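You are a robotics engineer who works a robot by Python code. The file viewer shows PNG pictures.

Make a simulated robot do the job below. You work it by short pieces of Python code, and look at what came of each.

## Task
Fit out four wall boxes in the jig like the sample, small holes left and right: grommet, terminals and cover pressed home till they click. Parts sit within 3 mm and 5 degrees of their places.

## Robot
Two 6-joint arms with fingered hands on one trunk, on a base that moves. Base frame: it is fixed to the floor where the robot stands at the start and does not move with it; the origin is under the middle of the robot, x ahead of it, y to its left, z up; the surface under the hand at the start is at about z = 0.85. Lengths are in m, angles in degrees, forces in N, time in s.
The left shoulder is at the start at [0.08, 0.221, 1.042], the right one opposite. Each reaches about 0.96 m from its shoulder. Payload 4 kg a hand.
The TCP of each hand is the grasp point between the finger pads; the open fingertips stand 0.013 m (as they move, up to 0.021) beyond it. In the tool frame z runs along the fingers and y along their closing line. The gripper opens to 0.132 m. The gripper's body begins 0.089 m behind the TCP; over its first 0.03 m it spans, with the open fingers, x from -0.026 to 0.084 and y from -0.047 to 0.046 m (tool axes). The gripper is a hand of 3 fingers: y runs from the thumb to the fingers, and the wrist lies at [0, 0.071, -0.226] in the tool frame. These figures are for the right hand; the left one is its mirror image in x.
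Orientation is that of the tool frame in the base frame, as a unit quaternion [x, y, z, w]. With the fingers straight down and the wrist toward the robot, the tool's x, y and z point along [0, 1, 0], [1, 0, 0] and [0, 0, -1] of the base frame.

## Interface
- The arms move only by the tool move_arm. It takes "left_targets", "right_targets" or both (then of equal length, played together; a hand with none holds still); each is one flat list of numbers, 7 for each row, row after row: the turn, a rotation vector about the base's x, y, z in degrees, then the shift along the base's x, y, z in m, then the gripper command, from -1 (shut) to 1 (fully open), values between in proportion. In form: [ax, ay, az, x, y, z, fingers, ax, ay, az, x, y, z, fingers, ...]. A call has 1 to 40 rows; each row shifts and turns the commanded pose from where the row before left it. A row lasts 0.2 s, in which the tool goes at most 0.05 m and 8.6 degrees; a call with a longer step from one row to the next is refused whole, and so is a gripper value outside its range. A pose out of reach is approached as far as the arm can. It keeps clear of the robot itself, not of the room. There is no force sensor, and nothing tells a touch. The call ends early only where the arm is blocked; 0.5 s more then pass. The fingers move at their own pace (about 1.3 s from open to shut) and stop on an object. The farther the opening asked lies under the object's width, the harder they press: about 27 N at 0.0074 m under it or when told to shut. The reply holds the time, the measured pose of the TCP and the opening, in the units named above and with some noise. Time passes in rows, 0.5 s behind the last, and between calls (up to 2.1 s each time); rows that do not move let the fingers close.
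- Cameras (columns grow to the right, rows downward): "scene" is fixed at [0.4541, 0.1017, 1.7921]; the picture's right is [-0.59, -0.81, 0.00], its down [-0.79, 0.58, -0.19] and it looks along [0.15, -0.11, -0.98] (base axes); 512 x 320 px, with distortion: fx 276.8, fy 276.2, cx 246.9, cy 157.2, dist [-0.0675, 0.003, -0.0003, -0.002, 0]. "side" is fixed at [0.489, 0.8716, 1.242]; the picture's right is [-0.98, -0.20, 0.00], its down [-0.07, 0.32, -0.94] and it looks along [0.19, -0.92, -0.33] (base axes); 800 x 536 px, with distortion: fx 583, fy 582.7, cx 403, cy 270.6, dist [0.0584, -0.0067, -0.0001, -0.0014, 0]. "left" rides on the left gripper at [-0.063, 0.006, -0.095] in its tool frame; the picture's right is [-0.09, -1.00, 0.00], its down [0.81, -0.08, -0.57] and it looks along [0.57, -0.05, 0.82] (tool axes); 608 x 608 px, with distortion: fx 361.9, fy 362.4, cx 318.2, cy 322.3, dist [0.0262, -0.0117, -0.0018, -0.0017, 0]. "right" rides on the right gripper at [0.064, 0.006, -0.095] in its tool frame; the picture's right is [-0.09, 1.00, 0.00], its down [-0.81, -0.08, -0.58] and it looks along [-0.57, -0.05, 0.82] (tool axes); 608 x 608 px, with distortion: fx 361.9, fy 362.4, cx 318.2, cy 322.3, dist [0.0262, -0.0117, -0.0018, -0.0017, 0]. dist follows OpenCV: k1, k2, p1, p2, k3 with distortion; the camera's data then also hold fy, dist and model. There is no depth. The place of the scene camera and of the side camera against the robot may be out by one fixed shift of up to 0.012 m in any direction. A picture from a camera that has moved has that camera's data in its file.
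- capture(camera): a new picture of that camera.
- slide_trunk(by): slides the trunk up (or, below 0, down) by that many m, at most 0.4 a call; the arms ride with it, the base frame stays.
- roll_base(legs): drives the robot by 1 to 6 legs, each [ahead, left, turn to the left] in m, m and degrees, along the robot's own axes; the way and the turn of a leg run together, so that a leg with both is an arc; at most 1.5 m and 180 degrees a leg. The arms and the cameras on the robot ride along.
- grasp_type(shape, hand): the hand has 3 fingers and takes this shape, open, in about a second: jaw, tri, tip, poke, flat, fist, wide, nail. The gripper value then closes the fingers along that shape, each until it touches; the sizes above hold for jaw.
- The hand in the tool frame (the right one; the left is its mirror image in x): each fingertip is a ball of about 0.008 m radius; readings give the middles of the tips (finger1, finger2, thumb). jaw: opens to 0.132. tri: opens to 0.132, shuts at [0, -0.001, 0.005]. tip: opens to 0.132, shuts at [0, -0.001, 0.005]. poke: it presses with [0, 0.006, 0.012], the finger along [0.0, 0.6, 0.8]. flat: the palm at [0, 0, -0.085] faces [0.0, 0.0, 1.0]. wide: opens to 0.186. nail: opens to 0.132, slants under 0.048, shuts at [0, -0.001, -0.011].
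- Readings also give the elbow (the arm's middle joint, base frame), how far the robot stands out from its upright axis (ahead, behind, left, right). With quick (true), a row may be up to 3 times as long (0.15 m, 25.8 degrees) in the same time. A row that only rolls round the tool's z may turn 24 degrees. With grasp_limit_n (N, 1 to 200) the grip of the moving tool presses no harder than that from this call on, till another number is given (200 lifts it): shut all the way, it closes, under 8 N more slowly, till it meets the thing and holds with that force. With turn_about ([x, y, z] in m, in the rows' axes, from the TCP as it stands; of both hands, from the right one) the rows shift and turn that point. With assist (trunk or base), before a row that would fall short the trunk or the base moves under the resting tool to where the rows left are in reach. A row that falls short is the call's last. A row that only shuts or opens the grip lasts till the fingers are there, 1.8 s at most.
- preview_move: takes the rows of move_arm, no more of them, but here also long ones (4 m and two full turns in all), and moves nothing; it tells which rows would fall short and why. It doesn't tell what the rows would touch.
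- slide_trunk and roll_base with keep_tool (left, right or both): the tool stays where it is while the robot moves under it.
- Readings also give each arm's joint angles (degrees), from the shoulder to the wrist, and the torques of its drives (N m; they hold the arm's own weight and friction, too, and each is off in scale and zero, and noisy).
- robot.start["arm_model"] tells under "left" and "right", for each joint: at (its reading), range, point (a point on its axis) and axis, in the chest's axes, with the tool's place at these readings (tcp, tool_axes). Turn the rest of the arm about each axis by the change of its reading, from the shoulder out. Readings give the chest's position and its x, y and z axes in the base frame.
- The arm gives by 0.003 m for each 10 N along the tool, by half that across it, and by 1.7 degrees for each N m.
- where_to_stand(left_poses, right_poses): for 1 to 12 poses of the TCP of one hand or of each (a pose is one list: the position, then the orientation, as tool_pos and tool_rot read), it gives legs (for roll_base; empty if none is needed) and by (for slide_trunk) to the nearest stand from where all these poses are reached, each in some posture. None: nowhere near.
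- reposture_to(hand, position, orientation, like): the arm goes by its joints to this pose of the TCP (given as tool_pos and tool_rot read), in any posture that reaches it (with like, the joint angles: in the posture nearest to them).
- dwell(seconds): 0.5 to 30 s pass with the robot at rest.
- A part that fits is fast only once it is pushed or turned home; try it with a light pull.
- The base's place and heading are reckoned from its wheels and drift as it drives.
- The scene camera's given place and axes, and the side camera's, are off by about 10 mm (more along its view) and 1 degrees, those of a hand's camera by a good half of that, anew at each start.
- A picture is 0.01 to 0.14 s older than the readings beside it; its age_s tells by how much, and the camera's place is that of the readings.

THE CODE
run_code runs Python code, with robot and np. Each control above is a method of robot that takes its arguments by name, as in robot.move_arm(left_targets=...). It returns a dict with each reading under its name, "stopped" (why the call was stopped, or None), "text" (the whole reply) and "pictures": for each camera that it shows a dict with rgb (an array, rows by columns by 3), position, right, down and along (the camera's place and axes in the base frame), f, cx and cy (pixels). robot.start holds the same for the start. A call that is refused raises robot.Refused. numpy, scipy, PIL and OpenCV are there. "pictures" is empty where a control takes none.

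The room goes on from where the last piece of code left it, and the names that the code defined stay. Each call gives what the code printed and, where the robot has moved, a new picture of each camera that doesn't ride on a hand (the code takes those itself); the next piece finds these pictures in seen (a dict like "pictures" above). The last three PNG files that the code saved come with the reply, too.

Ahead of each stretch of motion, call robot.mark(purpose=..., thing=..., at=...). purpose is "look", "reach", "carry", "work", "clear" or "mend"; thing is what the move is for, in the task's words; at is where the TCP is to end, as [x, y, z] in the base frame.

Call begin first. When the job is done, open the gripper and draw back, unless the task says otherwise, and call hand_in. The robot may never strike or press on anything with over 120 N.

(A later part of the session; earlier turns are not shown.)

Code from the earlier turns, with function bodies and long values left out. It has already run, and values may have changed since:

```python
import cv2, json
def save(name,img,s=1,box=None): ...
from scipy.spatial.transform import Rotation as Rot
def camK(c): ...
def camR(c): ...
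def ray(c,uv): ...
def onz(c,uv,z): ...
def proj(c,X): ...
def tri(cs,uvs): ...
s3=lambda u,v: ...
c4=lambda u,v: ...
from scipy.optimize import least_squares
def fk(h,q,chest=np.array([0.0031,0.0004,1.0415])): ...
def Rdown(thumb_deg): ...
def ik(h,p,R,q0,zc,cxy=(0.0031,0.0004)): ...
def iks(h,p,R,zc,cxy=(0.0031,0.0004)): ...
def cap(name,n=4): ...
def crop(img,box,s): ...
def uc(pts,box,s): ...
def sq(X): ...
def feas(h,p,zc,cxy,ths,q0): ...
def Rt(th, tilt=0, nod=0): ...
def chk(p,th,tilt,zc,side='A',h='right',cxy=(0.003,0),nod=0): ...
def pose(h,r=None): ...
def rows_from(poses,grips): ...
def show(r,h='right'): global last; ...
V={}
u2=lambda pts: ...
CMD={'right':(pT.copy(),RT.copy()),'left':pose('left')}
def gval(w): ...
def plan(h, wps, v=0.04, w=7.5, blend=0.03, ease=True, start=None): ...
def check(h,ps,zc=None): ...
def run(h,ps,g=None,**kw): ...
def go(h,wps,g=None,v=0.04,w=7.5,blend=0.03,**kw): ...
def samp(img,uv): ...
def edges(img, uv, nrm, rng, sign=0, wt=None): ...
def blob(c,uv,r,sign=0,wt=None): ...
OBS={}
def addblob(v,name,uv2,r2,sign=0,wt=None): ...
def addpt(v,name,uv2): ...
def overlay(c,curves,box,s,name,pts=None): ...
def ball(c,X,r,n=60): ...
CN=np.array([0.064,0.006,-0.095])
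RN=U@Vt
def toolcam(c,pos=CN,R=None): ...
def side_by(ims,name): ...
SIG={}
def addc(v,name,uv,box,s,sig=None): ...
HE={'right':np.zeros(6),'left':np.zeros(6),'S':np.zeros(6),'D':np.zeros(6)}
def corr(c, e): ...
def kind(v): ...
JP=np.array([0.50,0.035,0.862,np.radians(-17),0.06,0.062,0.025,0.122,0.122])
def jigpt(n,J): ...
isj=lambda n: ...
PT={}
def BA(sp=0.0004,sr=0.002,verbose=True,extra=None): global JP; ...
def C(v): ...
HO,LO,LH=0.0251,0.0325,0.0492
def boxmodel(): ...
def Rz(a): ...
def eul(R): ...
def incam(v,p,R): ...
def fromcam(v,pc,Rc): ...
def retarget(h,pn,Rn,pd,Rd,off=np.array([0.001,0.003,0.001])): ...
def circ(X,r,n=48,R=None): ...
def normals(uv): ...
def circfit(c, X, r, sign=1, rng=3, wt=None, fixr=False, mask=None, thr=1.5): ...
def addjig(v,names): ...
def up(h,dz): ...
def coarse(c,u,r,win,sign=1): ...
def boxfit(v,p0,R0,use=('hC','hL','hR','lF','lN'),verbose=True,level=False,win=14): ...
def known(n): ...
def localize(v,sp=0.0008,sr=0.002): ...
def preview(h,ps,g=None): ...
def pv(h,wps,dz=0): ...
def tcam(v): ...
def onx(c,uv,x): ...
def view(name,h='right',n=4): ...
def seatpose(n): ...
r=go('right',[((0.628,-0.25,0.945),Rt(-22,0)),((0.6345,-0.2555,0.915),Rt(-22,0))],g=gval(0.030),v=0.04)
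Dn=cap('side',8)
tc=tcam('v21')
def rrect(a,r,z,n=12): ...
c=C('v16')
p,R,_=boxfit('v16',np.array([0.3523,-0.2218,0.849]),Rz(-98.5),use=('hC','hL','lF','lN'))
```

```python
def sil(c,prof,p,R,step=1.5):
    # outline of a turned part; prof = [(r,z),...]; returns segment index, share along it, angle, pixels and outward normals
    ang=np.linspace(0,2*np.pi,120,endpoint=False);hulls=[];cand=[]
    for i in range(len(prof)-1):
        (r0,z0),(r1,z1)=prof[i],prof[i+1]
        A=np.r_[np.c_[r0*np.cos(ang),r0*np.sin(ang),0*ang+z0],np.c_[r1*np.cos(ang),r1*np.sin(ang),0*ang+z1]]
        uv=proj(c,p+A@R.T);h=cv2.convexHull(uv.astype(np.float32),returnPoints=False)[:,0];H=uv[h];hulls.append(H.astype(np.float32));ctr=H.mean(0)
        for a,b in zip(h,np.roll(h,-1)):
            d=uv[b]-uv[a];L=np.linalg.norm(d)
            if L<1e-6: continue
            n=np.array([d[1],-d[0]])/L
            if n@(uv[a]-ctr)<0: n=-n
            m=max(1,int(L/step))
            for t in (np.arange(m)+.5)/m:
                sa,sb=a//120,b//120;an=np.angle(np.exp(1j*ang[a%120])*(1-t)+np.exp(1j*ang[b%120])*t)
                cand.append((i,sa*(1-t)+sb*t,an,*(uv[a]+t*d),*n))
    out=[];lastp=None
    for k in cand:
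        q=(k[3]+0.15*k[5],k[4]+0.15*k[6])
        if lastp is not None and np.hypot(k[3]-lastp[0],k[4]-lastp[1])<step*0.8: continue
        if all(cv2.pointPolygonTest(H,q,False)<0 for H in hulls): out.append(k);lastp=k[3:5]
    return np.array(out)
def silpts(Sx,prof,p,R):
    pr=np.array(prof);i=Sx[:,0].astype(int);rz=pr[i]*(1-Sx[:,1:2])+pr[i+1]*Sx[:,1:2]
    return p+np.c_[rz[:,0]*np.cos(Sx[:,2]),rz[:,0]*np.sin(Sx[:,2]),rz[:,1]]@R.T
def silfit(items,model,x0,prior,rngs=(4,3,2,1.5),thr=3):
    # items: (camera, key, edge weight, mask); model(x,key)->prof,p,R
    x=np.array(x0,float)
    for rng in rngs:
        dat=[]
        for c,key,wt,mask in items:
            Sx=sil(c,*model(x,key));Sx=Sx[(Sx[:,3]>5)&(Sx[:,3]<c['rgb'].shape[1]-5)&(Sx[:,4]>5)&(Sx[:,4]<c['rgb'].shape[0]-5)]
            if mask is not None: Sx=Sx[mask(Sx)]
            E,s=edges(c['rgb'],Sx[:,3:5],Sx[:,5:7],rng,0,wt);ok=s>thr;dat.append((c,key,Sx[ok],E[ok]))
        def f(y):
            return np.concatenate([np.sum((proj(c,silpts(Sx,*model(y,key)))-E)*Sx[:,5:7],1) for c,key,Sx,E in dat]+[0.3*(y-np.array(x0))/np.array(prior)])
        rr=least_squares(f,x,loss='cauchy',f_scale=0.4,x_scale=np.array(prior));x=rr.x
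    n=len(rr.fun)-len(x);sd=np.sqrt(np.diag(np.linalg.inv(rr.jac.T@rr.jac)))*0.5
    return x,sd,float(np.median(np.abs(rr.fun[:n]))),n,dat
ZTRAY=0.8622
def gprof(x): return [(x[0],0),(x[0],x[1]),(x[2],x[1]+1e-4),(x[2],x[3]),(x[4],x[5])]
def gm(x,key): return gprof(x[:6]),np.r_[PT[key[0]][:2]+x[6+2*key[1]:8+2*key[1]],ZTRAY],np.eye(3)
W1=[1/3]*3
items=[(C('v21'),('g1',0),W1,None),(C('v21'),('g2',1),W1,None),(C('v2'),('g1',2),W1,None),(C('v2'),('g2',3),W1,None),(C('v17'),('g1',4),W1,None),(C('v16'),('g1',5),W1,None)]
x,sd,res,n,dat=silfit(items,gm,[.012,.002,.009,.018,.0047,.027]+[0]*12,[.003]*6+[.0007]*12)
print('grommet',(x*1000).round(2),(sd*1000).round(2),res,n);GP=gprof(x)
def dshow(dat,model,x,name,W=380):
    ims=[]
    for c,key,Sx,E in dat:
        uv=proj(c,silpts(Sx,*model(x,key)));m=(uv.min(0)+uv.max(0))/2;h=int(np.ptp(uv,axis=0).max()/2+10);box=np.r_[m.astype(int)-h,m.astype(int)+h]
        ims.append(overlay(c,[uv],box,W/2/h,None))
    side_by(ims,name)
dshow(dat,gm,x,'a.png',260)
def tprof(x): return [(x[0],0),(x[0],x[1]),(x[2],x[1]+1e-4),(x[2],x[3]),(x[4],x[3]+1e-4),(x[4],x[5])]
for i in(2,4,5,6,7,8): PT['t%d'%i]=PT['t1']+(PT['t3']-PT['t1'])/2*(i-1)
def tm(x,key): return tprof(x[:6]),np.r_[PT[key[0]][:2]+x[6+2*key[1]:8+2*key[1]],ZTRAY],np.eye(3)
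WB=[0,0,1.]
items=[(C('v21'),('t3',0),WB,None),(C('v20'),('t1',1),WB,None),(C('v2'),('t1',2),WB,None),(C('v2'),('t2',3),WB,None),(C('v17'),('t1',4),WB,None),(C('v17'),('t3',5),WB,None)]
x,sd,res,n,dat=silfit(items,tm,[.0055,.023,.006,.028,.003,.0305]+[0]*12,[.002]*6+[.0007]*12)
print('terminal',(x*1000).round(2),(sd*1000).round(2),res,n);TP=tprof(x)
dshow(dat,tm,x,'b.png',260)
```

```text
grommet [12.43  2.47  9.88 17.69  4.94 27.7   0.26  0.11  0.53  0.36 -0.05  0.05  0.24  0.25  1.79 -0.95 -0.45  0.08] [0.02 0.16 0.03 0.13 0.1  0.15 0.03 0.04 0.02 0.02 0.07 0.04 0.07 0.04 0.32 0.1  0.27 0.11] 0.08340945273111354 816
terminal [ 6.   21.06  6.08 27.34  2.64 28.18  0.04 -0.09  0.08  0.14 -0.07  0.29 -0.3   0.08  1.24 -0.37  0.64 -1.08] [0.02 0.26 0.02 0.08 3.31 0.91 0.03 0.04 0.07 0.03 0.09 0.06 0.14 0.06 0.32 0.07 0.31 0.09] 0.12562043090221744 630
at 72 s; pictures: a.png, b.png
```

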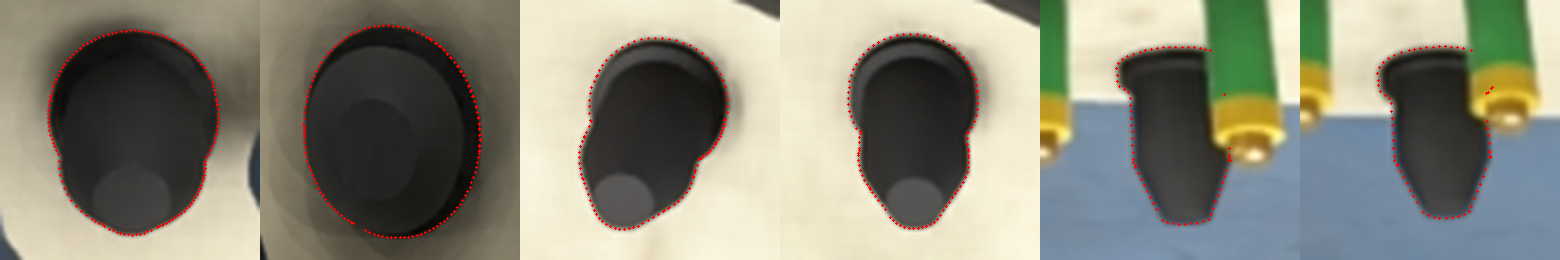

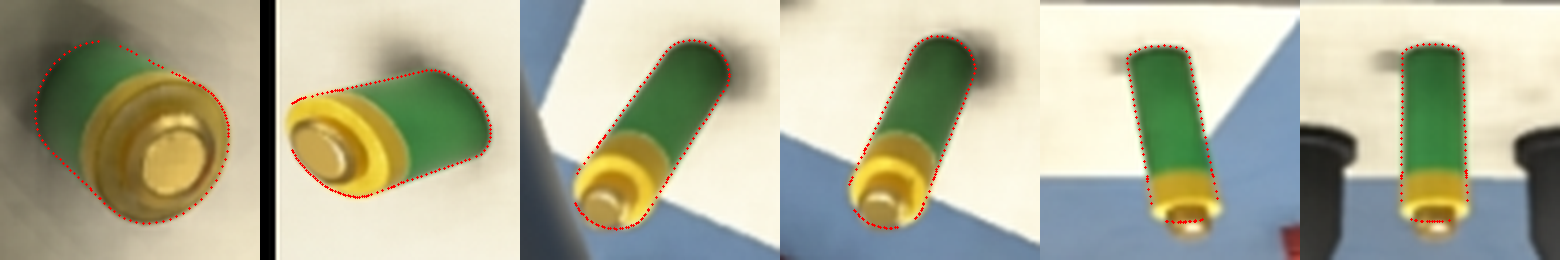

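```python
from scipy.optimize import minimize, differential_evolution
def fchain(y,thumb=False,x=0):
    # mm, tool frame; y = distance of the tip's middle from the mid plane
    if thumb:
        a3=np.interp(y,[8,21,43,75],[-42,-35,-17,14]);a2=np.interp(y,[8,21,43,75],[-39,-31.5,-13,20]);L3,L2=20,35.5;z=3.5
    else:
        a3=np.interp(y,[7,21,43,53,64,74],[-47,-38,-22,-13,1,16]);a2=np.interp(y,[7,21,43,74],[-30,-21,-5,22]);L3,L2=25,31.5;z=4.5
    t=np.array([y,z]);d=t-L3*np.array([np.sin(np.radians(a3)),np.cos(np.radians(a3))]);p=d-L2*np.array([np.sin(np.radians(a2)),np.cos(np.radians(a2))]);m=np.array([28,-92])
    Q=np.r_[np.linspace(t,d,8),np.linspace(d,p,9)[1:],np.linspace(p,m,6)[1:]]
    return np.c_[0*Q[:,0]+x,Q[:,0]*(-1 if thumb else 1),Q[:,1]]
FR_=np.r_[np.linspace(8,8.6,8),np.linspace(9,9.5,8),[10.5]*5]
def sdbox(X,grom=True,terms=()):
    q=np.abs(X[:,:2])-32.0;d2=np.linalg.norm(np.maximum(q,0),axis=1)+np.minimum(q.max(1),0)-5.0
    w=np.abs(d2)-0.5;dz=X[:,2]-49;d=np.where(dz>0,np.hypot(np.maximum(w,0),dz),w)
    q=np.c_[np.abs(np.abs(X[:,0])-32)-4.5,np.abs(X[:,1])-5,np.abs(X[:,2]-48.3)-0.7]
    d=np.minimum(d,np.linalg.norm(np.maximum(q,0),axis=1)+np.minimum(q.max(1),0))
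    if grom: d=np.minimum(d,sdgrom(X))
    for ty in terms:
        q=np.c_[np.hypot(X[:,0],X[:,1]-ty)-6,X[:,2]-29];d=np.minimum(d,np.linalg.norm(np.maximum(q,0),axis=1)+np.minimum(q.max(1),0))
    return d
def sdgrom(X):
    Q=np.c_[np.hypot(X[:,0],X[:,1]),X[:,2]];pl=np.array([(10,0),(10,17.7),(5,27.7),(0,27.7)]);d=np.full(len(X),1e9)
    for a,b in zip(pl[:-1],pl[1:]):
        t=np.clip((Q-a)@(b-a)/((b-a)@(b-a)),0,1);d=np.minimum(d,np.linalg.norm(Q-a-t[:,None]*(b-a),axis=1))
    ins=(Q[:,1]<27.7)&(Q[:,0]<np.interp(Q[:,1],[17.7,27.7],[10,5]))
    return np.where(ins,-d,d)
def Rh(th,tilt,nod):
    a,b,c_=np.radians([th,tilt,nod]);y=-np.array([np.cos(a),np.sin(a),0]);z=np.array([0,0,-1.]);R=np.array([np.cross(y,z),y,z]).T
    return R@np.array([[np.cos(b),0,np.sin(b)],[0,1,0],[-np.sin(b),0,np.cos(b)]])@np.array([[1,0,0],[0,np.cos(c_),-np.sin(c_)],[0,np.sin(c_),np.cos(c_)]])
def pinch2(th,tilt,nod,e,hb,sA,ztop=25.5,D=12.8,rel=2.5,hole=25,grom=True,det=False):
    # thumb and the finger on side sA hold the upright terminal; hb = height of its shoulder over the floor; e = offset of its axis from the pinch line
    R=Rh(th,tilt,nod);half=np.sqrt(D*D-e*e)
    a=R@[12*sA,0,1.0];b=R@[0,1,0]
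    A_,B_,C_=b[:2]@b[:2],2*a[:2]@b[:2],a[:2]@a[:2]-4*half*half
    s=(-B_+np.sqrt(max(B_*B_-4*A_*C_,0)))/2/A_/2
    T=R@fchain(s,True)[0];A=R@fchain(s,False,12*sA)[0];d=(A-T)[:2];d/=np.linalg.norm(d);n=np.array([-d[1],d[0]])
    o=np.r_[np.array([0,hole])+e*n-(A+T)[:2]/2,hb+ztop-max(A[2],T[2])]
    cl=[]
    for s2 in(s,s+rel):
        cl.append([(sdbox(o+fchain(s2,th_,x)@R.T,grom)-FR_).min() for th_,x in((True,0),(False,12*sA),(False,-12*sA))])
    incl=np.degrees(np.arcsin(abs(A[2]-T[2])/np.linalg.norm(A-T)))
    if det: return dict(s=round(s,1),tcp=o.round(1),T=(o+T).round(1),A=(o+A).round(1),B=(o+R@fchain(s,False,-12*sA)[0]).round(1),cl=np.round(cl,1).tolist(),incl=round(incl))
    return np.min(cl)-0.2*max(0,incl-20)
for hb in(10,7,5,3):
  for grom in(True,False):
    best=None
    for sA in(1,-1):
        rr=differential_evolution(lambda x:-pinch2(*x,hb,sA,grom=grom),[(-70,70),(-45,45),(-30,30),(-3,3)],seed=1,maxiter=25,popsize=10,tol=1e-3,polish=False)
        print(hb,grom,sA,round(-rr.fun,1),rr.x.round(1),pinch2(*rr.x,hb,sA,grom=grom,det=True))
```

```text
10 True 1 -0.4 [-26.7  -9.6  -5.    0.7] {'s': np.float64(11.3), 'tcp': array([ 2.7, 28.8, 39.9]), 'T': array([12.8, 24.6, 35.5]), 'A': array([-12.8,  24. ,  34.5]), 'B': array([-2.1, 45.2, 38.5]), 'cl': [[0.9, 0.6, -0.3], [-0.3, -0.4, 0.7]], 'incl': 2}
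10 True -1 -0.2 [23.   0.5 -2.4  2.8] {'s': np.float64(10.9), 'tcp': array([ 2.2, 16.8, 39.5]), 'T': array([12.1, 20.9, 35.5]), 'A': array([-12.7,  23.4,  35.3]), 'B': array([-3.3,  1.3, 35.5]), 'cl': [[1.1, 1.0, -0.2], [-0.1, -0.1, -0.0]], 'incl': 0}
10 False 1 -0.4 [-26.7  -9.6  -5.    0.7] {'s': np.float64(11.3), 'tcp': array([ 2.7, 28.8, 39.9]), 'T': array([12.8, 24.6, 35.5]), 'A': array([-12.8,  24. ,  34.5]), 'B': array([-2.1, 45.2, 38.5]), 'cl': [[0.9, 0.6, -0.3], [-0.3, -0.4, 0.7]], 'incl': 2}
10 False -1 0.1 [27.  -4.1 -0.3  2.8] {'s': np.float64(10.9), 'tcp': array([ 2.8, 16.6, 39.1]), 'T': array([12.4, 21.8, 35.5]), 'A': array([-12.6,  22.6,  35.5]), 'B': array([-1.7,  1.3, 33.8]), 'cl': [[1.1, 1.0, 2.8], [0.3, 0.1, 1.7]], 'incl': 0}
7 True 1 -1.7 [-25.7  -2.5  -2.4   2.1] {'s': np.float64(11.1), 'tcp': array([ 2.8, 28.1, 36.5]), 'T': array([12.7, 23.5, 32.5]), 'A': array([-12.5,  22.3,  31.9]), 'B': array([-2.1, 43.9, 32.9]), 'cl': [[-0.5, -0.8, -1.6], [-1.7, -1.5, -0.5]], 'incl': 1}
7 True -1 -2.1 [22.9  4.9 -3.4  2.8] {'s': np.float64(11.0), 'tcp': array([ 2.1, 17.1, 36.6]), 'T': array([12.2, 21. , 32.5]), 'A': array([-12.7,  23.5,  31.8]), 'B': array([-3.4,  1.5, 33.8]), 'cl': [[-1.4, -0.7, -1.9], [-2.1, -2.0, -1.7]], 'incl': 2}
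7 False 1 -1.7 [-25.7  -2.5  -2.4   2.1] {'s': np.float64(11.1), 'tcp': array([ 2.8, 28.1, 36.5]), 'T': array([12.7, 23.5, 32.5]), 'A': array([-12.5,  22.3,  31.9]), 'B': array([-2.1, 43.9, 32.9]), 'cl': [[-0.5, -0.8, -1.6], [-1.7, -1.5, -0.5]], 'incl': 1}
7 False -1 -1.2 [27.8 -4.9 -0.1  2.5] {'s': np.float64(11.0), 'tcp': array([ 2.9, 16.9, 35.9]), 'T': array([12.5, 22.3, 32.4]), 'A': array([-12.6,  22.7,  32.5]), 'B': array([-1.4,  1.5, 30.4]), 'cl': [[-0.4, -0.5, 2.0], [-1.2, -1.2, 1.2]], 'incl': 0}
5 True 1 -2.6 [-29.1  -3.5  -3.2   2.5] {'s': np.float64(11.0), 'tcp': array([ 3. , 27.4, 34.6]), 'T': array([12.5, 22.3, 30.5]), 'A': array([-12.6,  22.6,  30. ]), 'B': array([-0.9, 43.5, 31.5]), 'cl': [[-1.9, -1.8, -2.0], [-2.6, -2.6, -0.8]], 'incl': 1}
5 True -1 -3.3 [22.1  6.5 -4.   3. ] {'s': np.float64(10.9), 'tcp': array([ 2. , 17. , 34.7]), 'T': array([12. , 20.6, 30.5]), 'A': array([-12.7,  23.5,  29.7]), 'B': array([-3.7,  1.4, 32.4]), 'cl': [[-2.4, -1.9, -3.3], [-3.3, -3.0, -3.0]], 'incl': 2}
5 False 1 -2.6 [-28.5  -5.6  -3.3   1.8] {'s': np.float64(11.2), 'tcp': array([ 2.9, 27.9, 34.6]), 'T': array([12.7, 23.1, 30.5]), 'A': array([-12.7,  23.2,  29.6]), 'B': array([-1.3, 44.2, 32. ]), 'cl': [[-1.7, -1.8, -1.3], [-2.5, -2.6, -0.1]], 'incl': 2}
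5 False -1 -2.3 [28.  -4.8  0.3  2.4] {'s': np.float64(11.0), 'tcp': array([ 2.9, 17.1, 33.9]), 'T': array([12.6, 22.5, 30.5]), 'A': array([-12.6,  22.8,  30.4]), 'B': array([-1.4,  1.7, 28.4]), 'cl': [[-1.1, -1.5, 1.5], [-2.3, -2.3, 0.6]], 'incl': 0}
3 True 1 -4.1 [-23.1  -3.3  -2.4  -0.1] {'s': np.float64(11.3), 'tcp': array([ 2.4, 30.4, 32.5]), 'T': array([12.7, 26.2, 28.5]), 'A': array([-12.8,  24.1,  27.8]), 'B': array([-3.4, 46.1, 29.1]), 'cl': [[-3.1, -2.5, 0.6], [-4.1, -4.1, 1.6]], 'incl': 2}
3 True -1 -4.7 [18.1  8.2 -3.8  1.2] {'s': np.float64(11.2), 'tcp': array([ 1.7, 18.8, 32.7]), 'T': array([12.3, 21.6, 28.5]), 'A': array([-12.8,  26. ,  27.3]), 'B': array([-5.4,  3.4, 30.7]), 'cl': [[-3.9, -3.1, -4.7], [-4.7, -4.7, -4.5]], 'incl': 3}
3 False 1 -4.1 [-23.1  -3.3  -2.4  -0.1] {'s': np.float64(11.3), 'tcp': array([ 2.4, 30.4, 32.5]), 'T': array([12.7, 26.2, 28.5]), 'A': array([-12.8,  24.1,  27.8]), 'B': array([-3.4, 46.1, 29.1]), 'cl': [[-3.1, -2.5, 0.6], [-4.1, -4.1, 1.6]], 'incl': 2}
3 False -1 -3.2 [28.5 -5.1  1.2  2.3] {'s': np.float64(11.1), 'tcp': array([ 2.9, 17.1, 31.8]), 'T': array([12.6, 22.7, 28.5]), 'A': array([-12.6,  22.8,  28.1]), 'B': array([-1.2,  1.8, 26. ]), 'cl': [[-1.7, -2.5, 1.0], [-3.0, -3.2, 0.4]], 'incl': 1}
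at 72 s; pictures: none, as the robot has not moved
```

```python
def Dg(zb,pen):
    # level distance of a tip's middle from the grommet's axis at contact
    rr=np.linspace(5,22,200);d=sdgrom(np.c_[rr,0*rr,0*rr+zb]);return float(np.interp(8-pen,d,rr))
def grip3(th,nod,hb,zb=24.5,pen=1.0,rel=2.0,det=False):
    R=Rh(th,0,nod);s=12.
    for it in range(4):
        T=R@fchain(s,True)[0];F=R@fchain(s,False,0)[0];dz=F[2]-T[2];zT,zF=(zb-dz,zb) if dz>0 else (zb,zb+dz)
        DT,DF=Dg(zT,pen),Dg(zF,pen);yF=np.sqrt(max(DF**2-144,0));s=(DT+yF)/2/np.cos(np.radians(nod))
    d=(F-T)[:2];d/=np.linalg.norm(d);o=np.r_[-DT*d,hb+zT]-T
    cl=[[(sdbox(o+fchain(s2,t,x)@R.T,False)-FR_).min() for t,x in((True,0),(False,12),(False,-12))] for s2 in(s,s+rel)]
    if det: return dict(s=round(s,1),tcp=o.round(1),zT=round(zT,1),zF=round(zF,1),cl=np.round(cl,1).tolist())
    return np.min(cl)
for hb in(8,5,3):
    for th in(0,-25,-35,-45,-55,-90):
        b=max((grip3(th,n,hb),n) for n in range(-20,21,4));print(hb,th,round(b[0],1),b[1],grip3(th,b[1],hb,det=True),'| nod0',round(grip3(th,0,hb),1))
```

```text
8 0 -7.7 8 {'s': np.float64(13.1), 'tcp': array([ 0.9, -0. , 34.1]), 'zT': 24.5, 'zF': np.float64(19.9), 'cl': [[-5.8, -7.4, -7.4], [-7.1, -7.7, -7.7]]} | nod0 -9.1
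8 -25 -7.0 -8 {'s': np.float64(11.9), 'tcp': array([ 3.9, -1.8, 35.3]), 'zT': np.float64(22.2), 'zF': 24.5, 'cl': [[-5.7, -4.7, 7.8], [-7.0, -5.9, 7.4]]} | nod0 -8.2
8 -35 -5.8 -8 {'s': np.float64(11.9), 'tcp': array([ 3.5, -2.5, 35.3]), 'zT': np.float64(22.2), 'zF': 24.5, 'cl': [[-3.5, -4.7, 5.5], [-4.2, -5.8, 4.9]]} | nod0 -8.2
8 -45 -3.6 4 {'s': np.float64(12.4), 'tcp': array([ 1.3, -1.3, 35.1]), 'zT': 24.5, 'zF': np.float64(21.8), 'cl': [[7.3, -2.6, -2.6], [6.6, -3.6, -3.6]]} | nod0 -4.5
8 -55 -1.0 -4 {'s': np.float64(11.4), 'tcp': array([ 2.1, -3. , 36.2]), 'zT': np.float64(23.9), 'zF': 24.5, 'cl': [[0.1, -0.6, 1.5], [-1.0, -0.6, 0.5]]} | nod0 -2.0
8 -90 -3.4 0 {'s': np.float64(11.7), 'tcp': array([ 0. , -2.8, 36. ]), 'zT': 24.5, 'zF': np.float64(23.5), 'cl': [[-2.0, 0.4, 0.4], [-3.4, -0.8, -0.8]]} | nod0 -3.4
5 0 -8.2 -4 {'s': np.float64(11.4), 'tcp': array([ 3.6, -0. , 33.2]), 'zT': np.float64(23.9), 'zF': 24.5, 'cl': [[-8.1, -1.1, -1.1], [-8.2, -1.4, -1.4]]} | nod0 -9.6
5 -25 -8.0 0 {'s': np.float64(11.7), 'tcp': array([ 2.5, -1.2, 33. ]), 'zT': 24.5, 'zF': np.float64(23.5), 'cl': [[-1.5, -8.0, 4.7], [-2.7, -7.9, 4.2]]} | nod0 -8.0
5 -35 -6.6 4 {'s': np.float64(12.4), 'tcp': array([ 1.5, -1.1, 32.1]), 'zT': 24.5, 'zF': np.float64(21.8), 'cl': [[2.9, -6.2, -1.0], [1.9, -6.6, -1.7]]} | nod0 -7.5
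5 -45 -3.4 0 {'s': np.float64(11.7), 'tcp': array([ 2., -2., 33.]), 'zT': 24.5, 'zF': np.float64(23.5), 'cl': [[4.1, -3.4, -0.8], [3.4, -2.8, -1.7]]} | nod0 -3.4
5 -55 -2.6 -4 {'s': np.float64(11.4), 'tcp': array([ 2.1, -3. , 33.2]), 'zT': np.float64(23.9), 'zF': 24.5, 'cl': [[-1.9, -0.4, 0.1], [-2.6, 0.1, -0.8]]} | nod0 -3.4
5 -90 -5.1 0 {'s': np.float64(11.7), 'tcp': array([ 0. , -2.8, 33. ]), 'zT': 24.5, 'zF': np.float64(23.5), 'cl': [[-4.2, -1.0, -1.0], [-5.1, -1.9, -1.9]]} | nod0 -5.1
3 0 -8.2 0 {'s': np.float64(11.7), 'tcp': array([ 2.8, -0. , 31. ]), 'zT': 24.5, 'zF': np.float64(23.5), 'cl': [[-8.2, -2.0, -2.0], [-8.1, -3.0, -3.0]]} | nod0 -8.2
3 -25 -8.1 -4 {'s': np.float64(11.4), 'tcp': array([ 3.3, -1.5, 31.2]), 'zT': np.float64(23.9), 'zF': 24.5, 'cl': [[-5.7, -7.8, 5.8], [-6.3, -8.1, 5.2]]} | nod0 -9.6
3 -35 -7.4 4 {'s': np.float64(12.4), 'tcp': array([ 1.5, -1.1, 30.1]), 'zT': 24.5, 'zF': np.float64(21.8), 'cl': [[1.9, -6.2, -1.8], [1.2, -7.4, -2.3]]} | nod0 -7.8
3 -45 -2.7 0 {'s': np.float64(11.7), 'tcp': array([ 2., -2., 31.]), 'zT': 24.5, 'zF': np.float64(23.5), 'cl': [[3.2, -2.7, -1.7], [2.4, -2.5, -2.5]]} | nod0 -2.7
3 -55 -3.8 -4 {'s': np.float64(11.4), 'tcp': array([ 2.1, -3. , 31.2]), 'zT': np.float64(23.9), 'zF': 24.5, 'cl': [[-2.8, 0.2, -0.4], [-3.8, 0.6, -1.5]]} | nod0 -4.1
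3 -90 -6.4 0 {'s': np.float64(11.7), 'tcp': array([ 0. , -2.8, 31. ]), 'zT': 24.5, 'zF': np.float64(23.5), 'cl': [[-5.1, -1.9, -1.9], [-6.4, -3.0, -3.0]]} | nod0 -6.4
at 72 s; pictures: none, as the robot has not moved
```

```python
def gpinch(th,tilt,nod,e,hb,zb,sA,pen=1.0,rel=2.0,det=False):
    R=Rh(th,tilt,nod);s=14.
    for it in range(3):
        T=R@fchain(s,True)[0];A=R@fchain(s,False,12*sA)[0];dz=A[2]-T[2];zT,zA=(zb-dz,zb) if dz>0 else (zb,zb+dz)
        hT,hA=np.sqrt(Dg(zT,pen)**2-e*e),np.sqrt(Dg(zA,pen)**2-e*e)
        s+=(hT+hA-np.linalg.norm((A-T)[:2]))/1.8
    d=(A-T)[:2];d/=np.linalg.norm(d);n=np.array([-d[1],d[0]]);o=np.r_[-hT*d+e*n,hb+zT]-T
    cl=[[(sdbox(o+fchain(s2,t,x)@R.T,False)-FR_).min() for t,x in((True,0),(False,12*sA),(False,-12*sA))] for s2 in(s,s+rel)]
    gB=(sdgrom(o+fchain(s,False,-12*sA)@R.T-[0,0,hb])-FR_).min()
    if det: return dict(s=round(s,1),tcp=o.round(1),zT=round(zT,1),zA=round(zA,1),cl=np.round(cl,1).tolist(),gB=round(gB,1))
    return min(np.min(cl),gB+2)-0.3*max(0,abs(dz)-4)
for zb,hb in[(24.5,3),(21,3),(18,3)]:
  for lo,hi in[(-50,20),(-90,-50)]:
    for sA in(1,-1):
        rr=differential_evolution(lambda x:-gpinch(*x,hb,zb,sA),[(lo,hi),(-35,35),(-20,20),(-2,2)],seed=1,maxiter=20,popsize=8,tol=1e-3,polish=False)
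        print(zb,hb,sA,round(-rr.fun,1),rr.x.round(1),gpinch(*rr.x,hb,zb,sA,det=True))
```

```text
24.5 3 1 -1.0 [-46.1 -12.   -7.9  -0.2] {'s': np.float64(13.1), 'tcp': array([ 4.1,  3.3, 32.6]), 'zT': np.float64(24.4), 'zA': 24.5, 'cl': [[-0.0, -0.8, -0.4], [-0.7, -1.0, -1.0]], 'gB': np.float64(7.9)}
24.5 3 -1 -3.2 [-49.7  16.2  -9.7  -1.6] {'s': np.float64(13.0), 'tcp': array([-1.5, -3.1, 32.9]), 'zT': 24.5, 'zA': np.float64(24.4), 'cl': [[-2.1, -2.3, -2.1], [-3.0, -3.2, -2.3]], 'gB': np.float64(6.6)}
24.5 3 1 -2.0 [-50.4  -9.8  -5.8   1.9] {'s': np.float64(13.1), 'tcp': array([ 3.4,  1.3, 32.2]), 'zT': 24.5, 'zA': np.float64(24.1), 'cl': [[-1.4, 0.0, -1.0], [-2.0, -0.8, -1.9]], 'gB': np.float64(5.7)}
24.5 3 -1 -2.5 [-51.    4.6  -3.9  -1.9] {'s': np.float64(13.0), 'tcp': array([-2.4, -3.3, 31.9]), 'zT': 24.5, 'zA': np.float64(24.3), 'cl': [[-1.4, -1.4, -2.5], [-2.3, -2.5, -2.1]], 'gB': np.float64(5.0)}
21 3 1 -2.9 [-45.7  -8.4  -6.5   1.7] {'s': np.float64(15.1), 'tcp': array([ 3.6,  1.8, 28.5]), 'zT': np.float64(20.4), 'zA': 21, 'cl': [[-2.5, -2.2, -2.3], [-2.9, -2.9, -2.9]], 'gB': np.float64(5.3)}
21 3 -1 -3.5 [-45.3  11.8  -7.5  -0.7] {'s': np.float64(15.1), 'tcp': array([-2.5, -3.8, 28.9]), 'zT': np.float64(20.6), 'zA': 21, 'cl': [[-3.1, -2.9, -3.5], [-3.5, -3.5, -2.8]], 'gB': np.float64(6.6)}
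21 3 1 -4.3 [-50.1 -15.3  -7.4  -1.9] {'s': np.float64(15.0), 'tcp': array([ 4.8,  4.3, 29.2]), 'zT': 21, 'zA': np.float64(20.6), 'cl': [[-4.0, -2.1, -3.4], [-4.3, -2.9, -4.3]], 'gB': np.float64(9.0)}
21 3 -1 -4.6 [-50.2   7.8  -4.8   0.2] {'s': np.float64(15.1), 'tcp': array([-4.1, -3.7, 28.7]), 'zT': 21, 'zA': np.float64(20.9), 'cl': [[-3.9, -3.6, -3.7], [-4.6, -4.4, -4.3]], 'gB': np.float64(6.9)}
18 3 1 -4.6 [-45.5 -11.2  -6.5  -0.1] {'s': np.float64(15.9), 'tcp': array([ 4. ,  3.4, 26. ]), 'zT': np.float64(17.8), 'zA': 18, 'cl': [[-3.8, -3.9, -3.8], [-4.5, -4.6, -4.6]], 'gB': np.float64(6.5)}
18 3 -1 -5.2 [-42.4   9.9  -5.2  -1.9] {'s': np.float64(15.8), 'tcp': array([-1.6, -3.3, 25.8]), 'zT': 18, 'zA': np.float64(17.8), 'cl': [[-4.8, -4.3, -3.4], [-5.2, -4.7, -4.4]], 'gB': np.float64(4.6)}
18 3 1 -6.0 [-50.3  -7.6  -5.6   1.9] {'s': np.float64(15.8), 'tcp': array([ 3.5,  1.5, 25.5]), 'zT': np.float64(17.5), 'zA': 18, 'cl': [[-5.7, -2.4, -4.4], [-6.0, -2.9, -5.5]], 'gB': np.float64(4.4)}
18 3 -1 -5.8 [-50.2   4.6  -3.1  -2. ] {'s': np.float64(15.8), 'tcp': array([-2.3, -3.1, 25.3]), 'zT': 18, 'zA': np.float64(17.7), 'cl': [[-4.8, -5.3, -4.6], [-5.7, -5.8, -5.3]], 'gB': np.float64(4.2)}
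at 72 s; pictures: none, as the robot has not moved
```

```python
for zb in(26,27.5):
  for hb in(6,4):
    for th in(-45,-50,-55,-60,-70,-90):
        b=max((grip3(th,n,hb,zb,rel=1.5),n) for n in range(-12,13,2));print(zb,hb,th,round(b[0],1),b[1],grip3(th,b[1],hb,zb,rel=1.5,det=True),'| nod0',round(grip3(th,0,hb,zb,rel=1.5),1))
for zc in(1.54,1.50,1.47):
    print(zc,[ (n,chk(jigpt(n+'_hC',JP)+[0,0,z],-72,0,zc)) for n in('NR','NL','FR','FL') for z in(0.035,0.09)])
```

```text
26 6 -45 -2.7 4 {'s': np.float64(11.3), 'tcp': array([ 1.5, -1.5, 34.7]), 'zT': 26, 'zF': np.float64(23.4), 'cl': [[7.4, -2.7, -2.2], [6.8, -2.7, -2.7]]} | nod0 -4.4
26 6 -50 -2.4 2 {'s': np.float64(11.0), 'tcp': array([ 1.7, -2. , 35.1]), 'zT': 26, 'zF': np.float64(24.2), 'cl': [[4.8, -1.7, -1.6], [4.2, -1.3, -2.4]]} | nod0 -2.4
26 6 -55 -0.7 -2 {'s': np.float64(10.3), 'tcp': array([ 2. , -2.9, 35.9]), 'zT': 26, 'zF': np.float64(25.7), 'cl': [[1.5, -0.7, 0.8], [0.7, -0.3, 0.2]]} | nod0 -1.5
26 6 -60 -0.7 -2 {'s': np.float64(10.3), 'tcp': array([ 1.8, -3.1, 35.9]), 'zT': 26, 'zF': np.float64(25.7), 'cl': [[0.1, 1.3, 0.5], [-0.7, 1.5, -0.2]]} | nod0 -1.9
26 6 -70 -2.0 0 {'s': np.float64(10.6), 'tcp': array([ 1. , -2.9, 35.5]), 'zT': 26, 'zF': np.float64(25.0), 'cl': [[-0.9, 5.7, -1.2], [-1.5, 5.3, -2.0]]} | nod0 -2.0
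26 6 -90 -1.9 2 {'s': np.float64(11.0), 'tcp': array([ 0. , -2.6, 35.1]), 'zT': 26, 'zF': np.float64(24.2), 'cl': [[-1.1, -0.8, -0.8], [-1.9, -1.6, -1.6]]} | nod0 -2.8
26 4 -45 -3.0 2 {'s': np.float64(11.0), 'tcp': array([ 1.8, -1.8, 33.1]), 'zT': 26, 'zF': np.float64(24.2), 'cl': [[5.5, -3.0, -1.6], [5.1, -2.3, -2.2]]} | nod0 -4.1
26 4 -50 -1.7 0 {'s': np.float64(10.6), 'tcp': array([ 2. , -2.3, 33.5]), 'zT': 26, 'zF': np.float64(25.0), 'cl': [[2.8, -1.7, -0.8], [2.3, -1.5, -1.6]]} | nod0 -1.7
26 4 -55 -0.8 -2 {'s': np.float64(10.3), 'tcp': array([ 2. , -2.9, 33.9]), 'zT': 26, 'zF': np.float64(25.7), 'cl': [[0.2, -0.4, 0.0], [-0.3, -0.1, -0.8]]} | nod0 -2.2
26 4 -60 -1.6 -2 {'s': np.float64(10.3), 'tcp': array([ 1.8, -3.1, 33.9]), 'zT': 26, 'zF': np.float64(25.7), 'cl': [[-1.0, 1.6, -0.3], [-1.6, 2.1, -1.1]]} | nod0 -2.6
26 4 -70 -2.8 0 {'s': np.float64(10.6), 'tcp': array([ 1. , -2.9, 33.5]), 'zT': 26, 'zF': np.float64(25.0), 'cl': [[-2.0, 5.3, -1.9], [-2.8, 4.5, -2.8]]} | nod0 -2.8
26 4 -90 -3.2 2 {'s': np.float64(11.0), 'tcp': array([ 0. , -2.6, 33.1]), 'zT': 26, 'zF': np.float64(24.2), 'cl': [[-2.5, -2.0, -2.0], [-3.2, -2.7, -2.7]]} | nod0 -4.3
27.5 6 -45 -2.1 -10 {'s': np.float64(9.6), 'tcp': array([ 3.7, -3.7, 36.3]), 'zT': np.float64(25.2), 'zF': 27.5, 'cl': [[-0.2, -1.5, 6.5], [-0.6, -2.1, 5.9]]} | nod0 -4.6
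27.5 6 -50 -1.9 -8 {'s': np.float64(9.4), 'tcp': array([ 3.2, -3.8, 36.7]), 'zT': np.float64(25.9), 'zF': 27.5, 'cl': [[-0.4, -1.5, 5.4], [-1.1, -1.9, 4.8]]} | nod0 -2.7
27.5 6 -55 -0.7 0 {'s': np.float64(9.5), 'tcp': array([ 2. , -2.8, 37. ]), 'zT': 27.5, 'zF': np.float64(26.5), 'cl': [[3.4, -0.7, 0.7], [2.7, -0.4, 0.0]]} | nod0 -0.7
27.5 6 -60 0.5 -2 {'s': np.float64(9.1), 'tcp': array([ 2. , -3.4, 37.3]), 'zT': 27.5, 'zF': np.float64(27.1), 'cl': [[1.2, 1.0, 2.0], [0.5, 1.0, 1.4]]} | nod0 -0.3
27.5 6 -70 -0.3 0 {'s': np.float64(9.5), 'tcp': array([ 1.2, -3.2, 37. ]), 'zT': 27.5, 'zF': np.float64(26.5), 'cl': [[0.4, 4.8, 0.4], [-0.2, 5.2, -0.3]]} | nod0 -0.3
27.5 6 -90 -0.8 2 {'s': np.float64(9.8), 'tcp': array([ 0. , -3. , 36.7]), 'zT': 27.5, 'zF': np.float64(25.8), 'cl': [[0.1, 0.9, 0.9], [-0.8, 0.0, 0.0]]} | nod0 -1.8
27.5 4 -45 -2.9 -10 {'s': np.float64(9.6), 'tcp': array([ 3.7, -3.7, 34.3]), 'zT': np.float64(25.2), 'zF': 27.5, 'cl': [[-1.5, -2.6, 5.9], [-2.1, -2.9, 5.3]]} | nod0 -4.6
27.5 4 -50 -1.8 2 {'s': np.float64(9.8), 'tcp': array([ 1.9, -2.3, 34.7]), 'zT': 27.5, 'zF': np.float64(25.8), 'cl': [[4.9, -1.8, -1.0], [4.2, -1.6, -1.6]]} | nod0 -2.3
27.5 4 -55 -0.8 -2 {'s': np.float64(9.1), 'tcp': array([ 2.3, -3.2, 35.3]), 'zT': 27.5, 'zF': np.float64(27.1), 'cl': [[1.3, -0.8, 1.4], [0.8, -0.7, 0.7]]} | nod0 -0.9
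27.5 4 -60 -0.7 -2 {'s': np.float64(9.1), 'tcp': array([ 2. , -3.4, 35.3]), 'zT': 27.5, 'zF': np.float64(27.1), 'cl': [[0.2, 1.1, 1.1], [-0.7, 1.4, 0.4]]} | nod0 -1.2
27.5 4 -70 -1.6 0 {'s': np.float64(9.5), 'tcp': array([ 1.2, -3.2, 35. ]), 'zT': 27.5, 'zF': np.float64(26.5), 'cl': [[-0.9, 5.3, -0.4], [-1.6, 5.8, -1.3]]} | nod0 -1.6
27.5 4 -90 -1.9 2 {'s': np.float64(9.8), 'tcp': array([ 0. , -3. , 34.7]), 'zT': 27.5, 'zF': np.float64(25.8), 'cl': [[-1.3, -0.3, -0.3], [-1.9, -1.0, -1.0]]} | nod0 -3.0
1.54 [('NR', 'ok [-42, 7, 81, -37, -103, -70] el 1.17'), ('NR', 'ok [-42, 7, 90, -39, -110, -76] el 1.17'), ('NL', 'ok [-49, 27, 52, -34, -100, -59] el 1.22'), ('NL', 'ok [-49, 25, 65, -36, -109, -65] el 1.22'), ('FR', 'ok [-30, 20, 63, -39, -92, -77] el 1.20'), ('FR', 'ok [-30, 18, 74, -40, -100, -83] el 1.20'), ('FL', 'NO0.004 [-38, 49, 12, -38, -79, -56] el 1.32'), ('FL', 'ok [-38, 39, 42, -37, -95, -68] el 1.27')]
1.5 [('NR', 'ok [-42, 7, 88, -38, -109, -74] el 1.13'), ('NR', 'NO0.002 [-41, 7, 97, -41, -115, -81] el 1.13'), ('NL', 'ok [-49, 25, 62, -35, -107, -64] el 1.18'), ('NL', 'ok [-49, 24, 72, -37, -114, -70] el 1.18'), ('FR', 'ok [-30, 19, 72, -39, -98, -81] el 1.16'), ('FR', 'ok [-30, 18, 81, -41, -105, -87] el 1.16'), ('FL', 'ok [-38, 40, 36, -37, -92, -66] el 1.24'), ('FL', 'ok [-38, 36, 52, -38, -102, -74] el 1.22')]
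1.47 [('NR', 'ok [-42, 7, 93, -39, -112, -78] el 1.10'), ('NR', 'NO0.015 [-41, 6, 102, -41, -115, -84] el 1.10'), ('NL', 'ok [-49, 25, 68, -36, -111, -67] el 1.15'), ('NL', 'NO0.013 [-48, 24, 77, -39, -115, -74] el 1.14'), ('FR', 'ok [-30, 18, 77, -40, -102, -85] el 1.13'), ('FR', 'ok [-30, 19, 85, -42, -109, -91] el 1.13'), ('FL', 'ok [-38, 38, 46, -37, -98, -71] el 1.20'), ('FL', 'ok [-38, 36, 58, -39, -106, -77] el 1.19')]
at 72 s; pictures: none, as the robot has not moved
```

```python
hv=[v for v in V if 'tool' in V[v]]
A=np.concatenate([np.c_[V[v]['tool'][1],np.eye(3)] for v in hv]);b=np.concatenate([V[v]['position']-V[v]['tool'][0] for v in hv])
A2=np.r_[A,np.c_[np.eye(3),np.zeros((3,3))]*2];b2=np.r_[b,CN*2]
x=np.linalg.lstsq(A2,b2,rcond=None)[0];print('c',x[:3]*1000,'b',x[3:]*1000,'rms',np.std((A@x-b).reshape(-1,3),0)*1000)
print('free',np.linalg.lstsq(A,b,rcond=None)[0]*1000)
for v in hv: print(v,((V[v]['position']-V[v]['tool'][0]-V[v]['tool'][1]@CN)*1000).round(1),np.degrees(Rot.from_matrix(RN.T@camR(V[v])@V[v]['tool'][1]).as_rotvec()).round(2))
M=np.mean([camR(V[k])@V[k]['tool'][1] for k in hv],0);U,_,Vt=np.linalg.svd(M);print(U@Vt,RN)
```

```text
c [ 63.4221   6.0926 -95.1074] b [-1.3678 -1.3143 -1.3908] rms [0.7391 0.7616 0.7405]
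free [ 63.2999   6.1624 -95.5602  -1.1742  -1.3206  -1.795 ]
v1 [-1.9 -3.8 -1. ] [-0.08 -0.04 -0.01]
v2 [-2.6 -0.6 -1.9] [0.08 0.04 0.01]
v3 [-2.3 -1.8 -2.5] [ 0.05 -0.01  0.05]
v4 [-2.2 -1.8 -2.5] [-0.03  0.    0.13]
v5 [-1.2 -1.2 -1.5] [ 0.05 -0.04  0.25]
v6 [-1.8 -1.1 -0.8] [0.04 0.12 0.17]
v7 [-2.8 -2.  -1.9] [ 0.13 -0.09  0.18]
v8 [-2.2 -1.4 -1.3] [-0.04 -0.14  0.17]
v9 [-1.9 -1.6 -2.7] [-0.02 -0.02  0.09]
v10 [-1.5 -1.2 -1.8] [0.14 0.1  0.23]
v11 [-1.7 -1.2 -0.8] [0.24 0.1  0.19]
v12 [-2.8 -0.2 -1.5] [ 0.13 -0.21  0.14]
v13 [-3.7 -1.1 -1.8] [ 0.06 -0.13  0.16]
v14 [-1.2 -1.1  0.4] [ 0.03 -0.04  0.15]
v15 [-0.4  0.2  0. ] [ 0.05 -0.06  0.27]
v16 [ 0.6 -0.8 -0.6] [ 0.03 -0.03  0.03]
v17 [-1.  -1.1 -0.7] [ 0.08 -0.03  0.13]
v18 [-1.2 -1.1 -1.4] [ 0.2  -0.08  0.06]
v19 [-1.7 -1.7 -1.4] [ 0.27 -0.12  0.19]
v20 [-1.4 -0.4 -1.8] [ 0.21 -0.02  0.13]
v21 [-0.9 -0.4 -2.2] [ 0.05 -0.16  0.11]
[[-0.0929  0.9957 -0.0001]
 [-0.8148 -0.076  -0.5747]
 [-0.5722 -0.0533  0.8184]] [[-0.0952  0.9955  0.0012]
 [-0.8143 -0.0772 -0.5754]
 [-0.5727 -0.0558  0.8179]]
at 72 s; pictures: none, as the robot has not moved
```

```python
RN=U@Vt;CN=np.array([0.0636,0.0061,-0.0951])
def TC(h='right'): return corr(toolcam(V['v21'],CN,RN),HE['right']) if h=='right' else corr(toolcam(V['v21'],CNL,RNL),HE['left'])
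def tool_of(v):
    c=C(v);t=TC(kind(v));R=camR(c).T@camR(t);return c['position']-R@t['position'],R
def servo(v,pd,Rd):
    h=kind(v);p,R=tool_of(v);pc,Rc=V[v]['cmd'];return pc+(pd-p),Rd@R.T@Rc
for v in('v17','v18','v19','v20','v21'):
    p,R=tool_of(v);print(v,((p-V[v]['cmd'][0])*1000).round(1),np.degrees(Rot.from_matrix(R@V[v]['cmd'][1].T).as_rotvec()).round(2))
def findpart(v,prof,p0,wt,mask=None,rngs=(6,4,2,1.5),name=None):
    m=lambda x,key:(prof,p0+np.r_[x,0],np.eye(3))
    x,sd,res,n,dat=silfit([(C(v),0,wt,mask)],m,[0,0],[.005,.005],rngs)
    print(v,'part',p0+np.r_[x,0],'shift',(x*1000).round(2),'res %.2f n %d'%(res,n))
    if name: dshow(dat,m,x,name,500)
    return p0+np.r_[x,0]
g=findpart('v21',GP,np.r_[PT['g1'][:2],ZTRAY],W1)
def tdir(th): return np.array([np.cos(np.radians(th)),np.sin(np.radians(th)),0])
tg=servo('v21',g+[0,0,0.0310]+0.0038*tdir(-22),Rt(-22,0,-2));print(tg[0]-CMD['right'][0])
r=run('right',[(tg[0]+[0,0,dz],tg[1]) for dz in(0.010,0.003,0)])
c=view('v22');a=crop(c['rgb'],(150,150,480,420),3);print(r['right_fingertips'])
g2=findpart('v22',GP,g,W1);p,R=tool_of('v22');print('grommet in tool',R.T@(g2-p)*1000,'wanted',Rt(-22,0,-2).T@(-np.array([0,0,31.])-3.8*tdir(-22)))
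a.save('a.png')
```

```text
v17 [-0.8 -3.1 -1.4] [-0.14  0.22 -0.15]
v18 [ 0.4 -1.2  0.6] [0.11 0.23 0.29]
v19 [-1.3 -3.6 -1.1] [-0.04  0.16  0.29]
v20 [ 0.6 -2.2 -3.2] [-0.01  0.06  0.06]
v21 [-1.7 -2.  -0.7] [0.23 0.05 0.16]
v21 part [ 0.6338 -0.2568  0.8622] shift [0.26 0.11] res 0.06 n 179
[ 0.0045 -0.0008 -0.0211]
stopped: None | t 72.9 | right [0.6395, -0.259, 0.8934] [-0.557, 0.831, 0.013, -0.009] open 0.0296 q [1.5, 20.0, 0.0, 63.1, -17.2, -48.1, -151.7] chest [0.0021, 0.0008, 1.5386]
   meas-cmd mm [ 0.5 -2.7 -0.5] deg [ 0.13 -0.12 -0.18] tq [-0.45, 14.5, -1.19, 7.38, -0.14, 0.52, 0.05]
[[0.0129, 0.0227, 0.0046], [-0.0114, 0.023, 0.005], [-0.0003, -0.0243, 0.0038]]
v22 part [ 0.6341 -0.2565  0.8622] shift [0.38 0.26] res 0.21 n 219
grommet in tool [-0.7497  3.6786 30.538 ] wanted [ 0.      2.7158 31.1137]
at 73 s; pictures: scene, side, a.png
```

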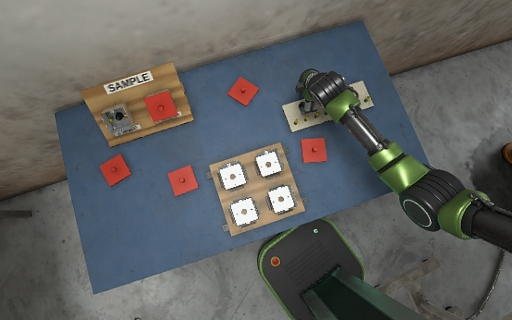

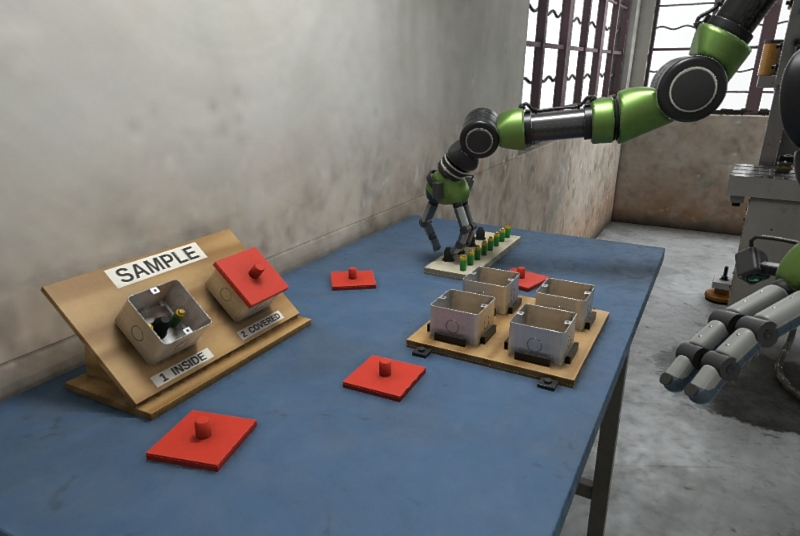

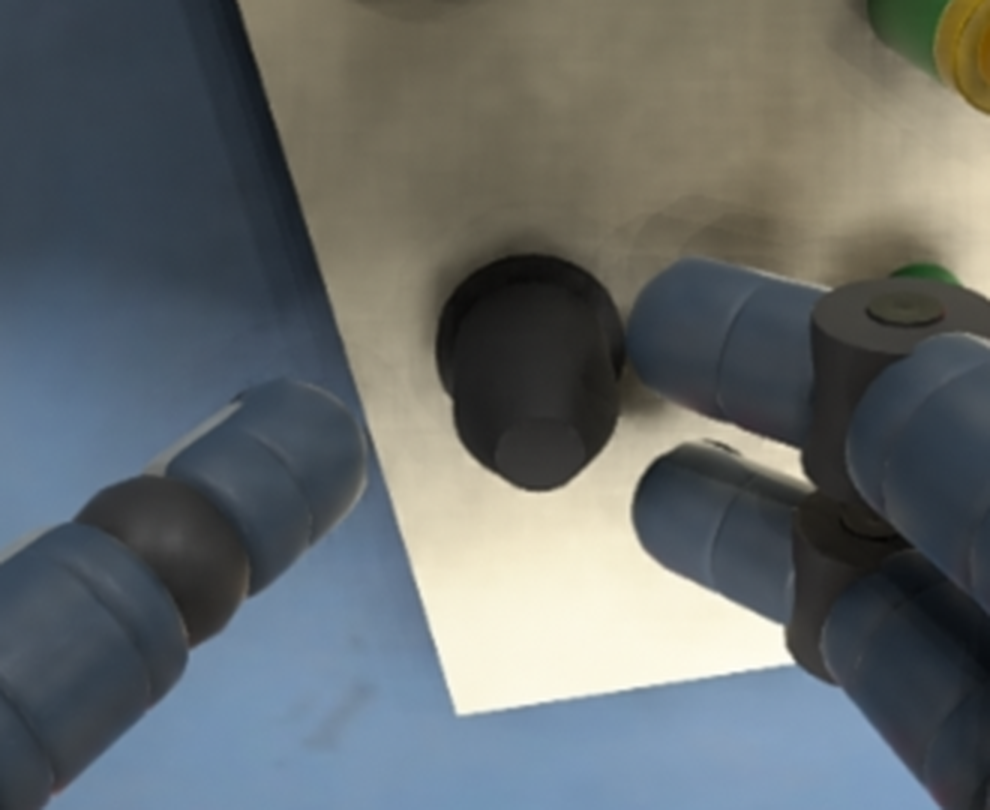

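```python
r=run('right',[CMD['right']],g=-1,grasp_limit_n=7);print(r['right_fingertips'])
c=view('v23');a=crop(c['rgb'],(200,180,420,400),3.5)
a.save('a.png')
```

```text
stopped: None | t 74.4 | right [0.639, -0.2587, 0.893] [-0.557, 0.83, 0.014, -0.011] open 0.0057 q [1.5, 20.0, 0.0, 63.1, -17.1, -48.2, -151.7] chest [0.0022, 0.0009, 1.5386]
   meas-cmd mm [ 0.  -2.4 -0.9] deg [ 0.1   0.14 -0.11] tq [0.41, 15.07, -0.5, 7.34, -0.22, 0.81, 0.02]
[[0.0124, 0.0121, 0.0064], [-0.0129, 0.011, 0.006], [-0.0002, -0.0116, 0.0039]]
at 74 s; pictures: scene, side, a.png
```

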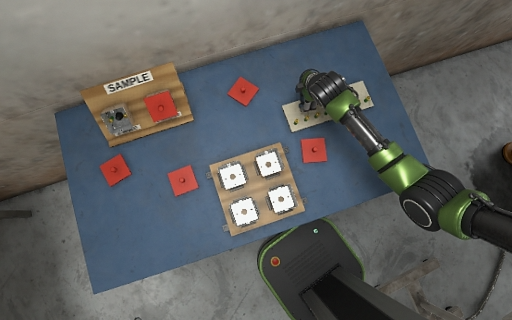

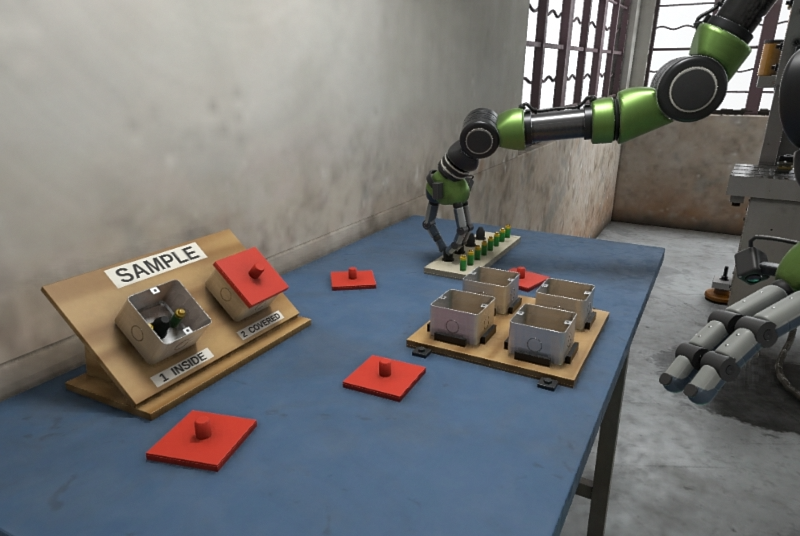

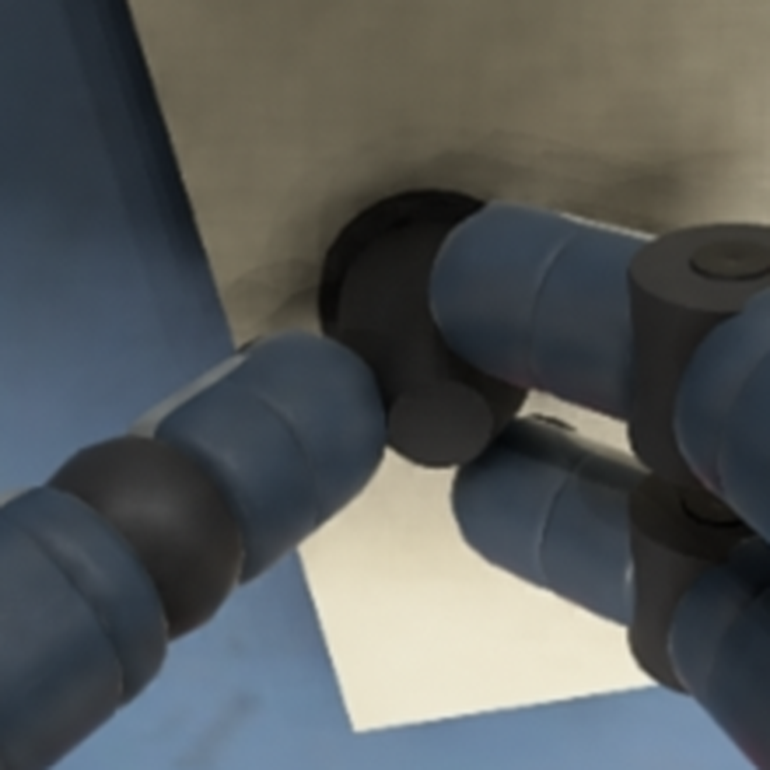

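```python
robot.mark(purpose='carry',thing='first grommet',at=[0.572,0.075,0.90])
r=run('right',[up('right',dz) for dz in(0.004,0.012,0.026,0.045,0.06)]);print(r['right_fingertips'])
c=view('v24');crop(c['rgb'],(200,180,420,400),3.5).save('a.png')
Dn=cap('side',12);u=proj(C('D'),tool_of('v24')[0])[0].astype(int);crop(Dn['rgb'],(u[0]-40,u[1]-45,u[0]+40,u[1]+35),11).save('b.png')
```

```text
stopped: None | t 75.9 | right [0.64, -0.2576, 0.9523] [-0.556, 0.831, 0.014, -0.01] open 0.0052 q [1.4, 18.6, 0.0, 75.0, -15.0, -58.2, -155.3] chest [0.0024, 0.0008, 1.5386]
   meas-cmd mm [ 1.  -1.3 -1.6] deg [ 0.16  0.04 -0.27] tq [0.18, 14.64, -0.92, 7.78, -0.06, 0.4, -0.04]
[[0.0116, 0.0111, 0.0051], [-0.0122, 0.0111, 0.0046], [-0.0002, -0.0116, 0.0039]]
at 76 s; pictures: scene, side, a.png, b.png
```

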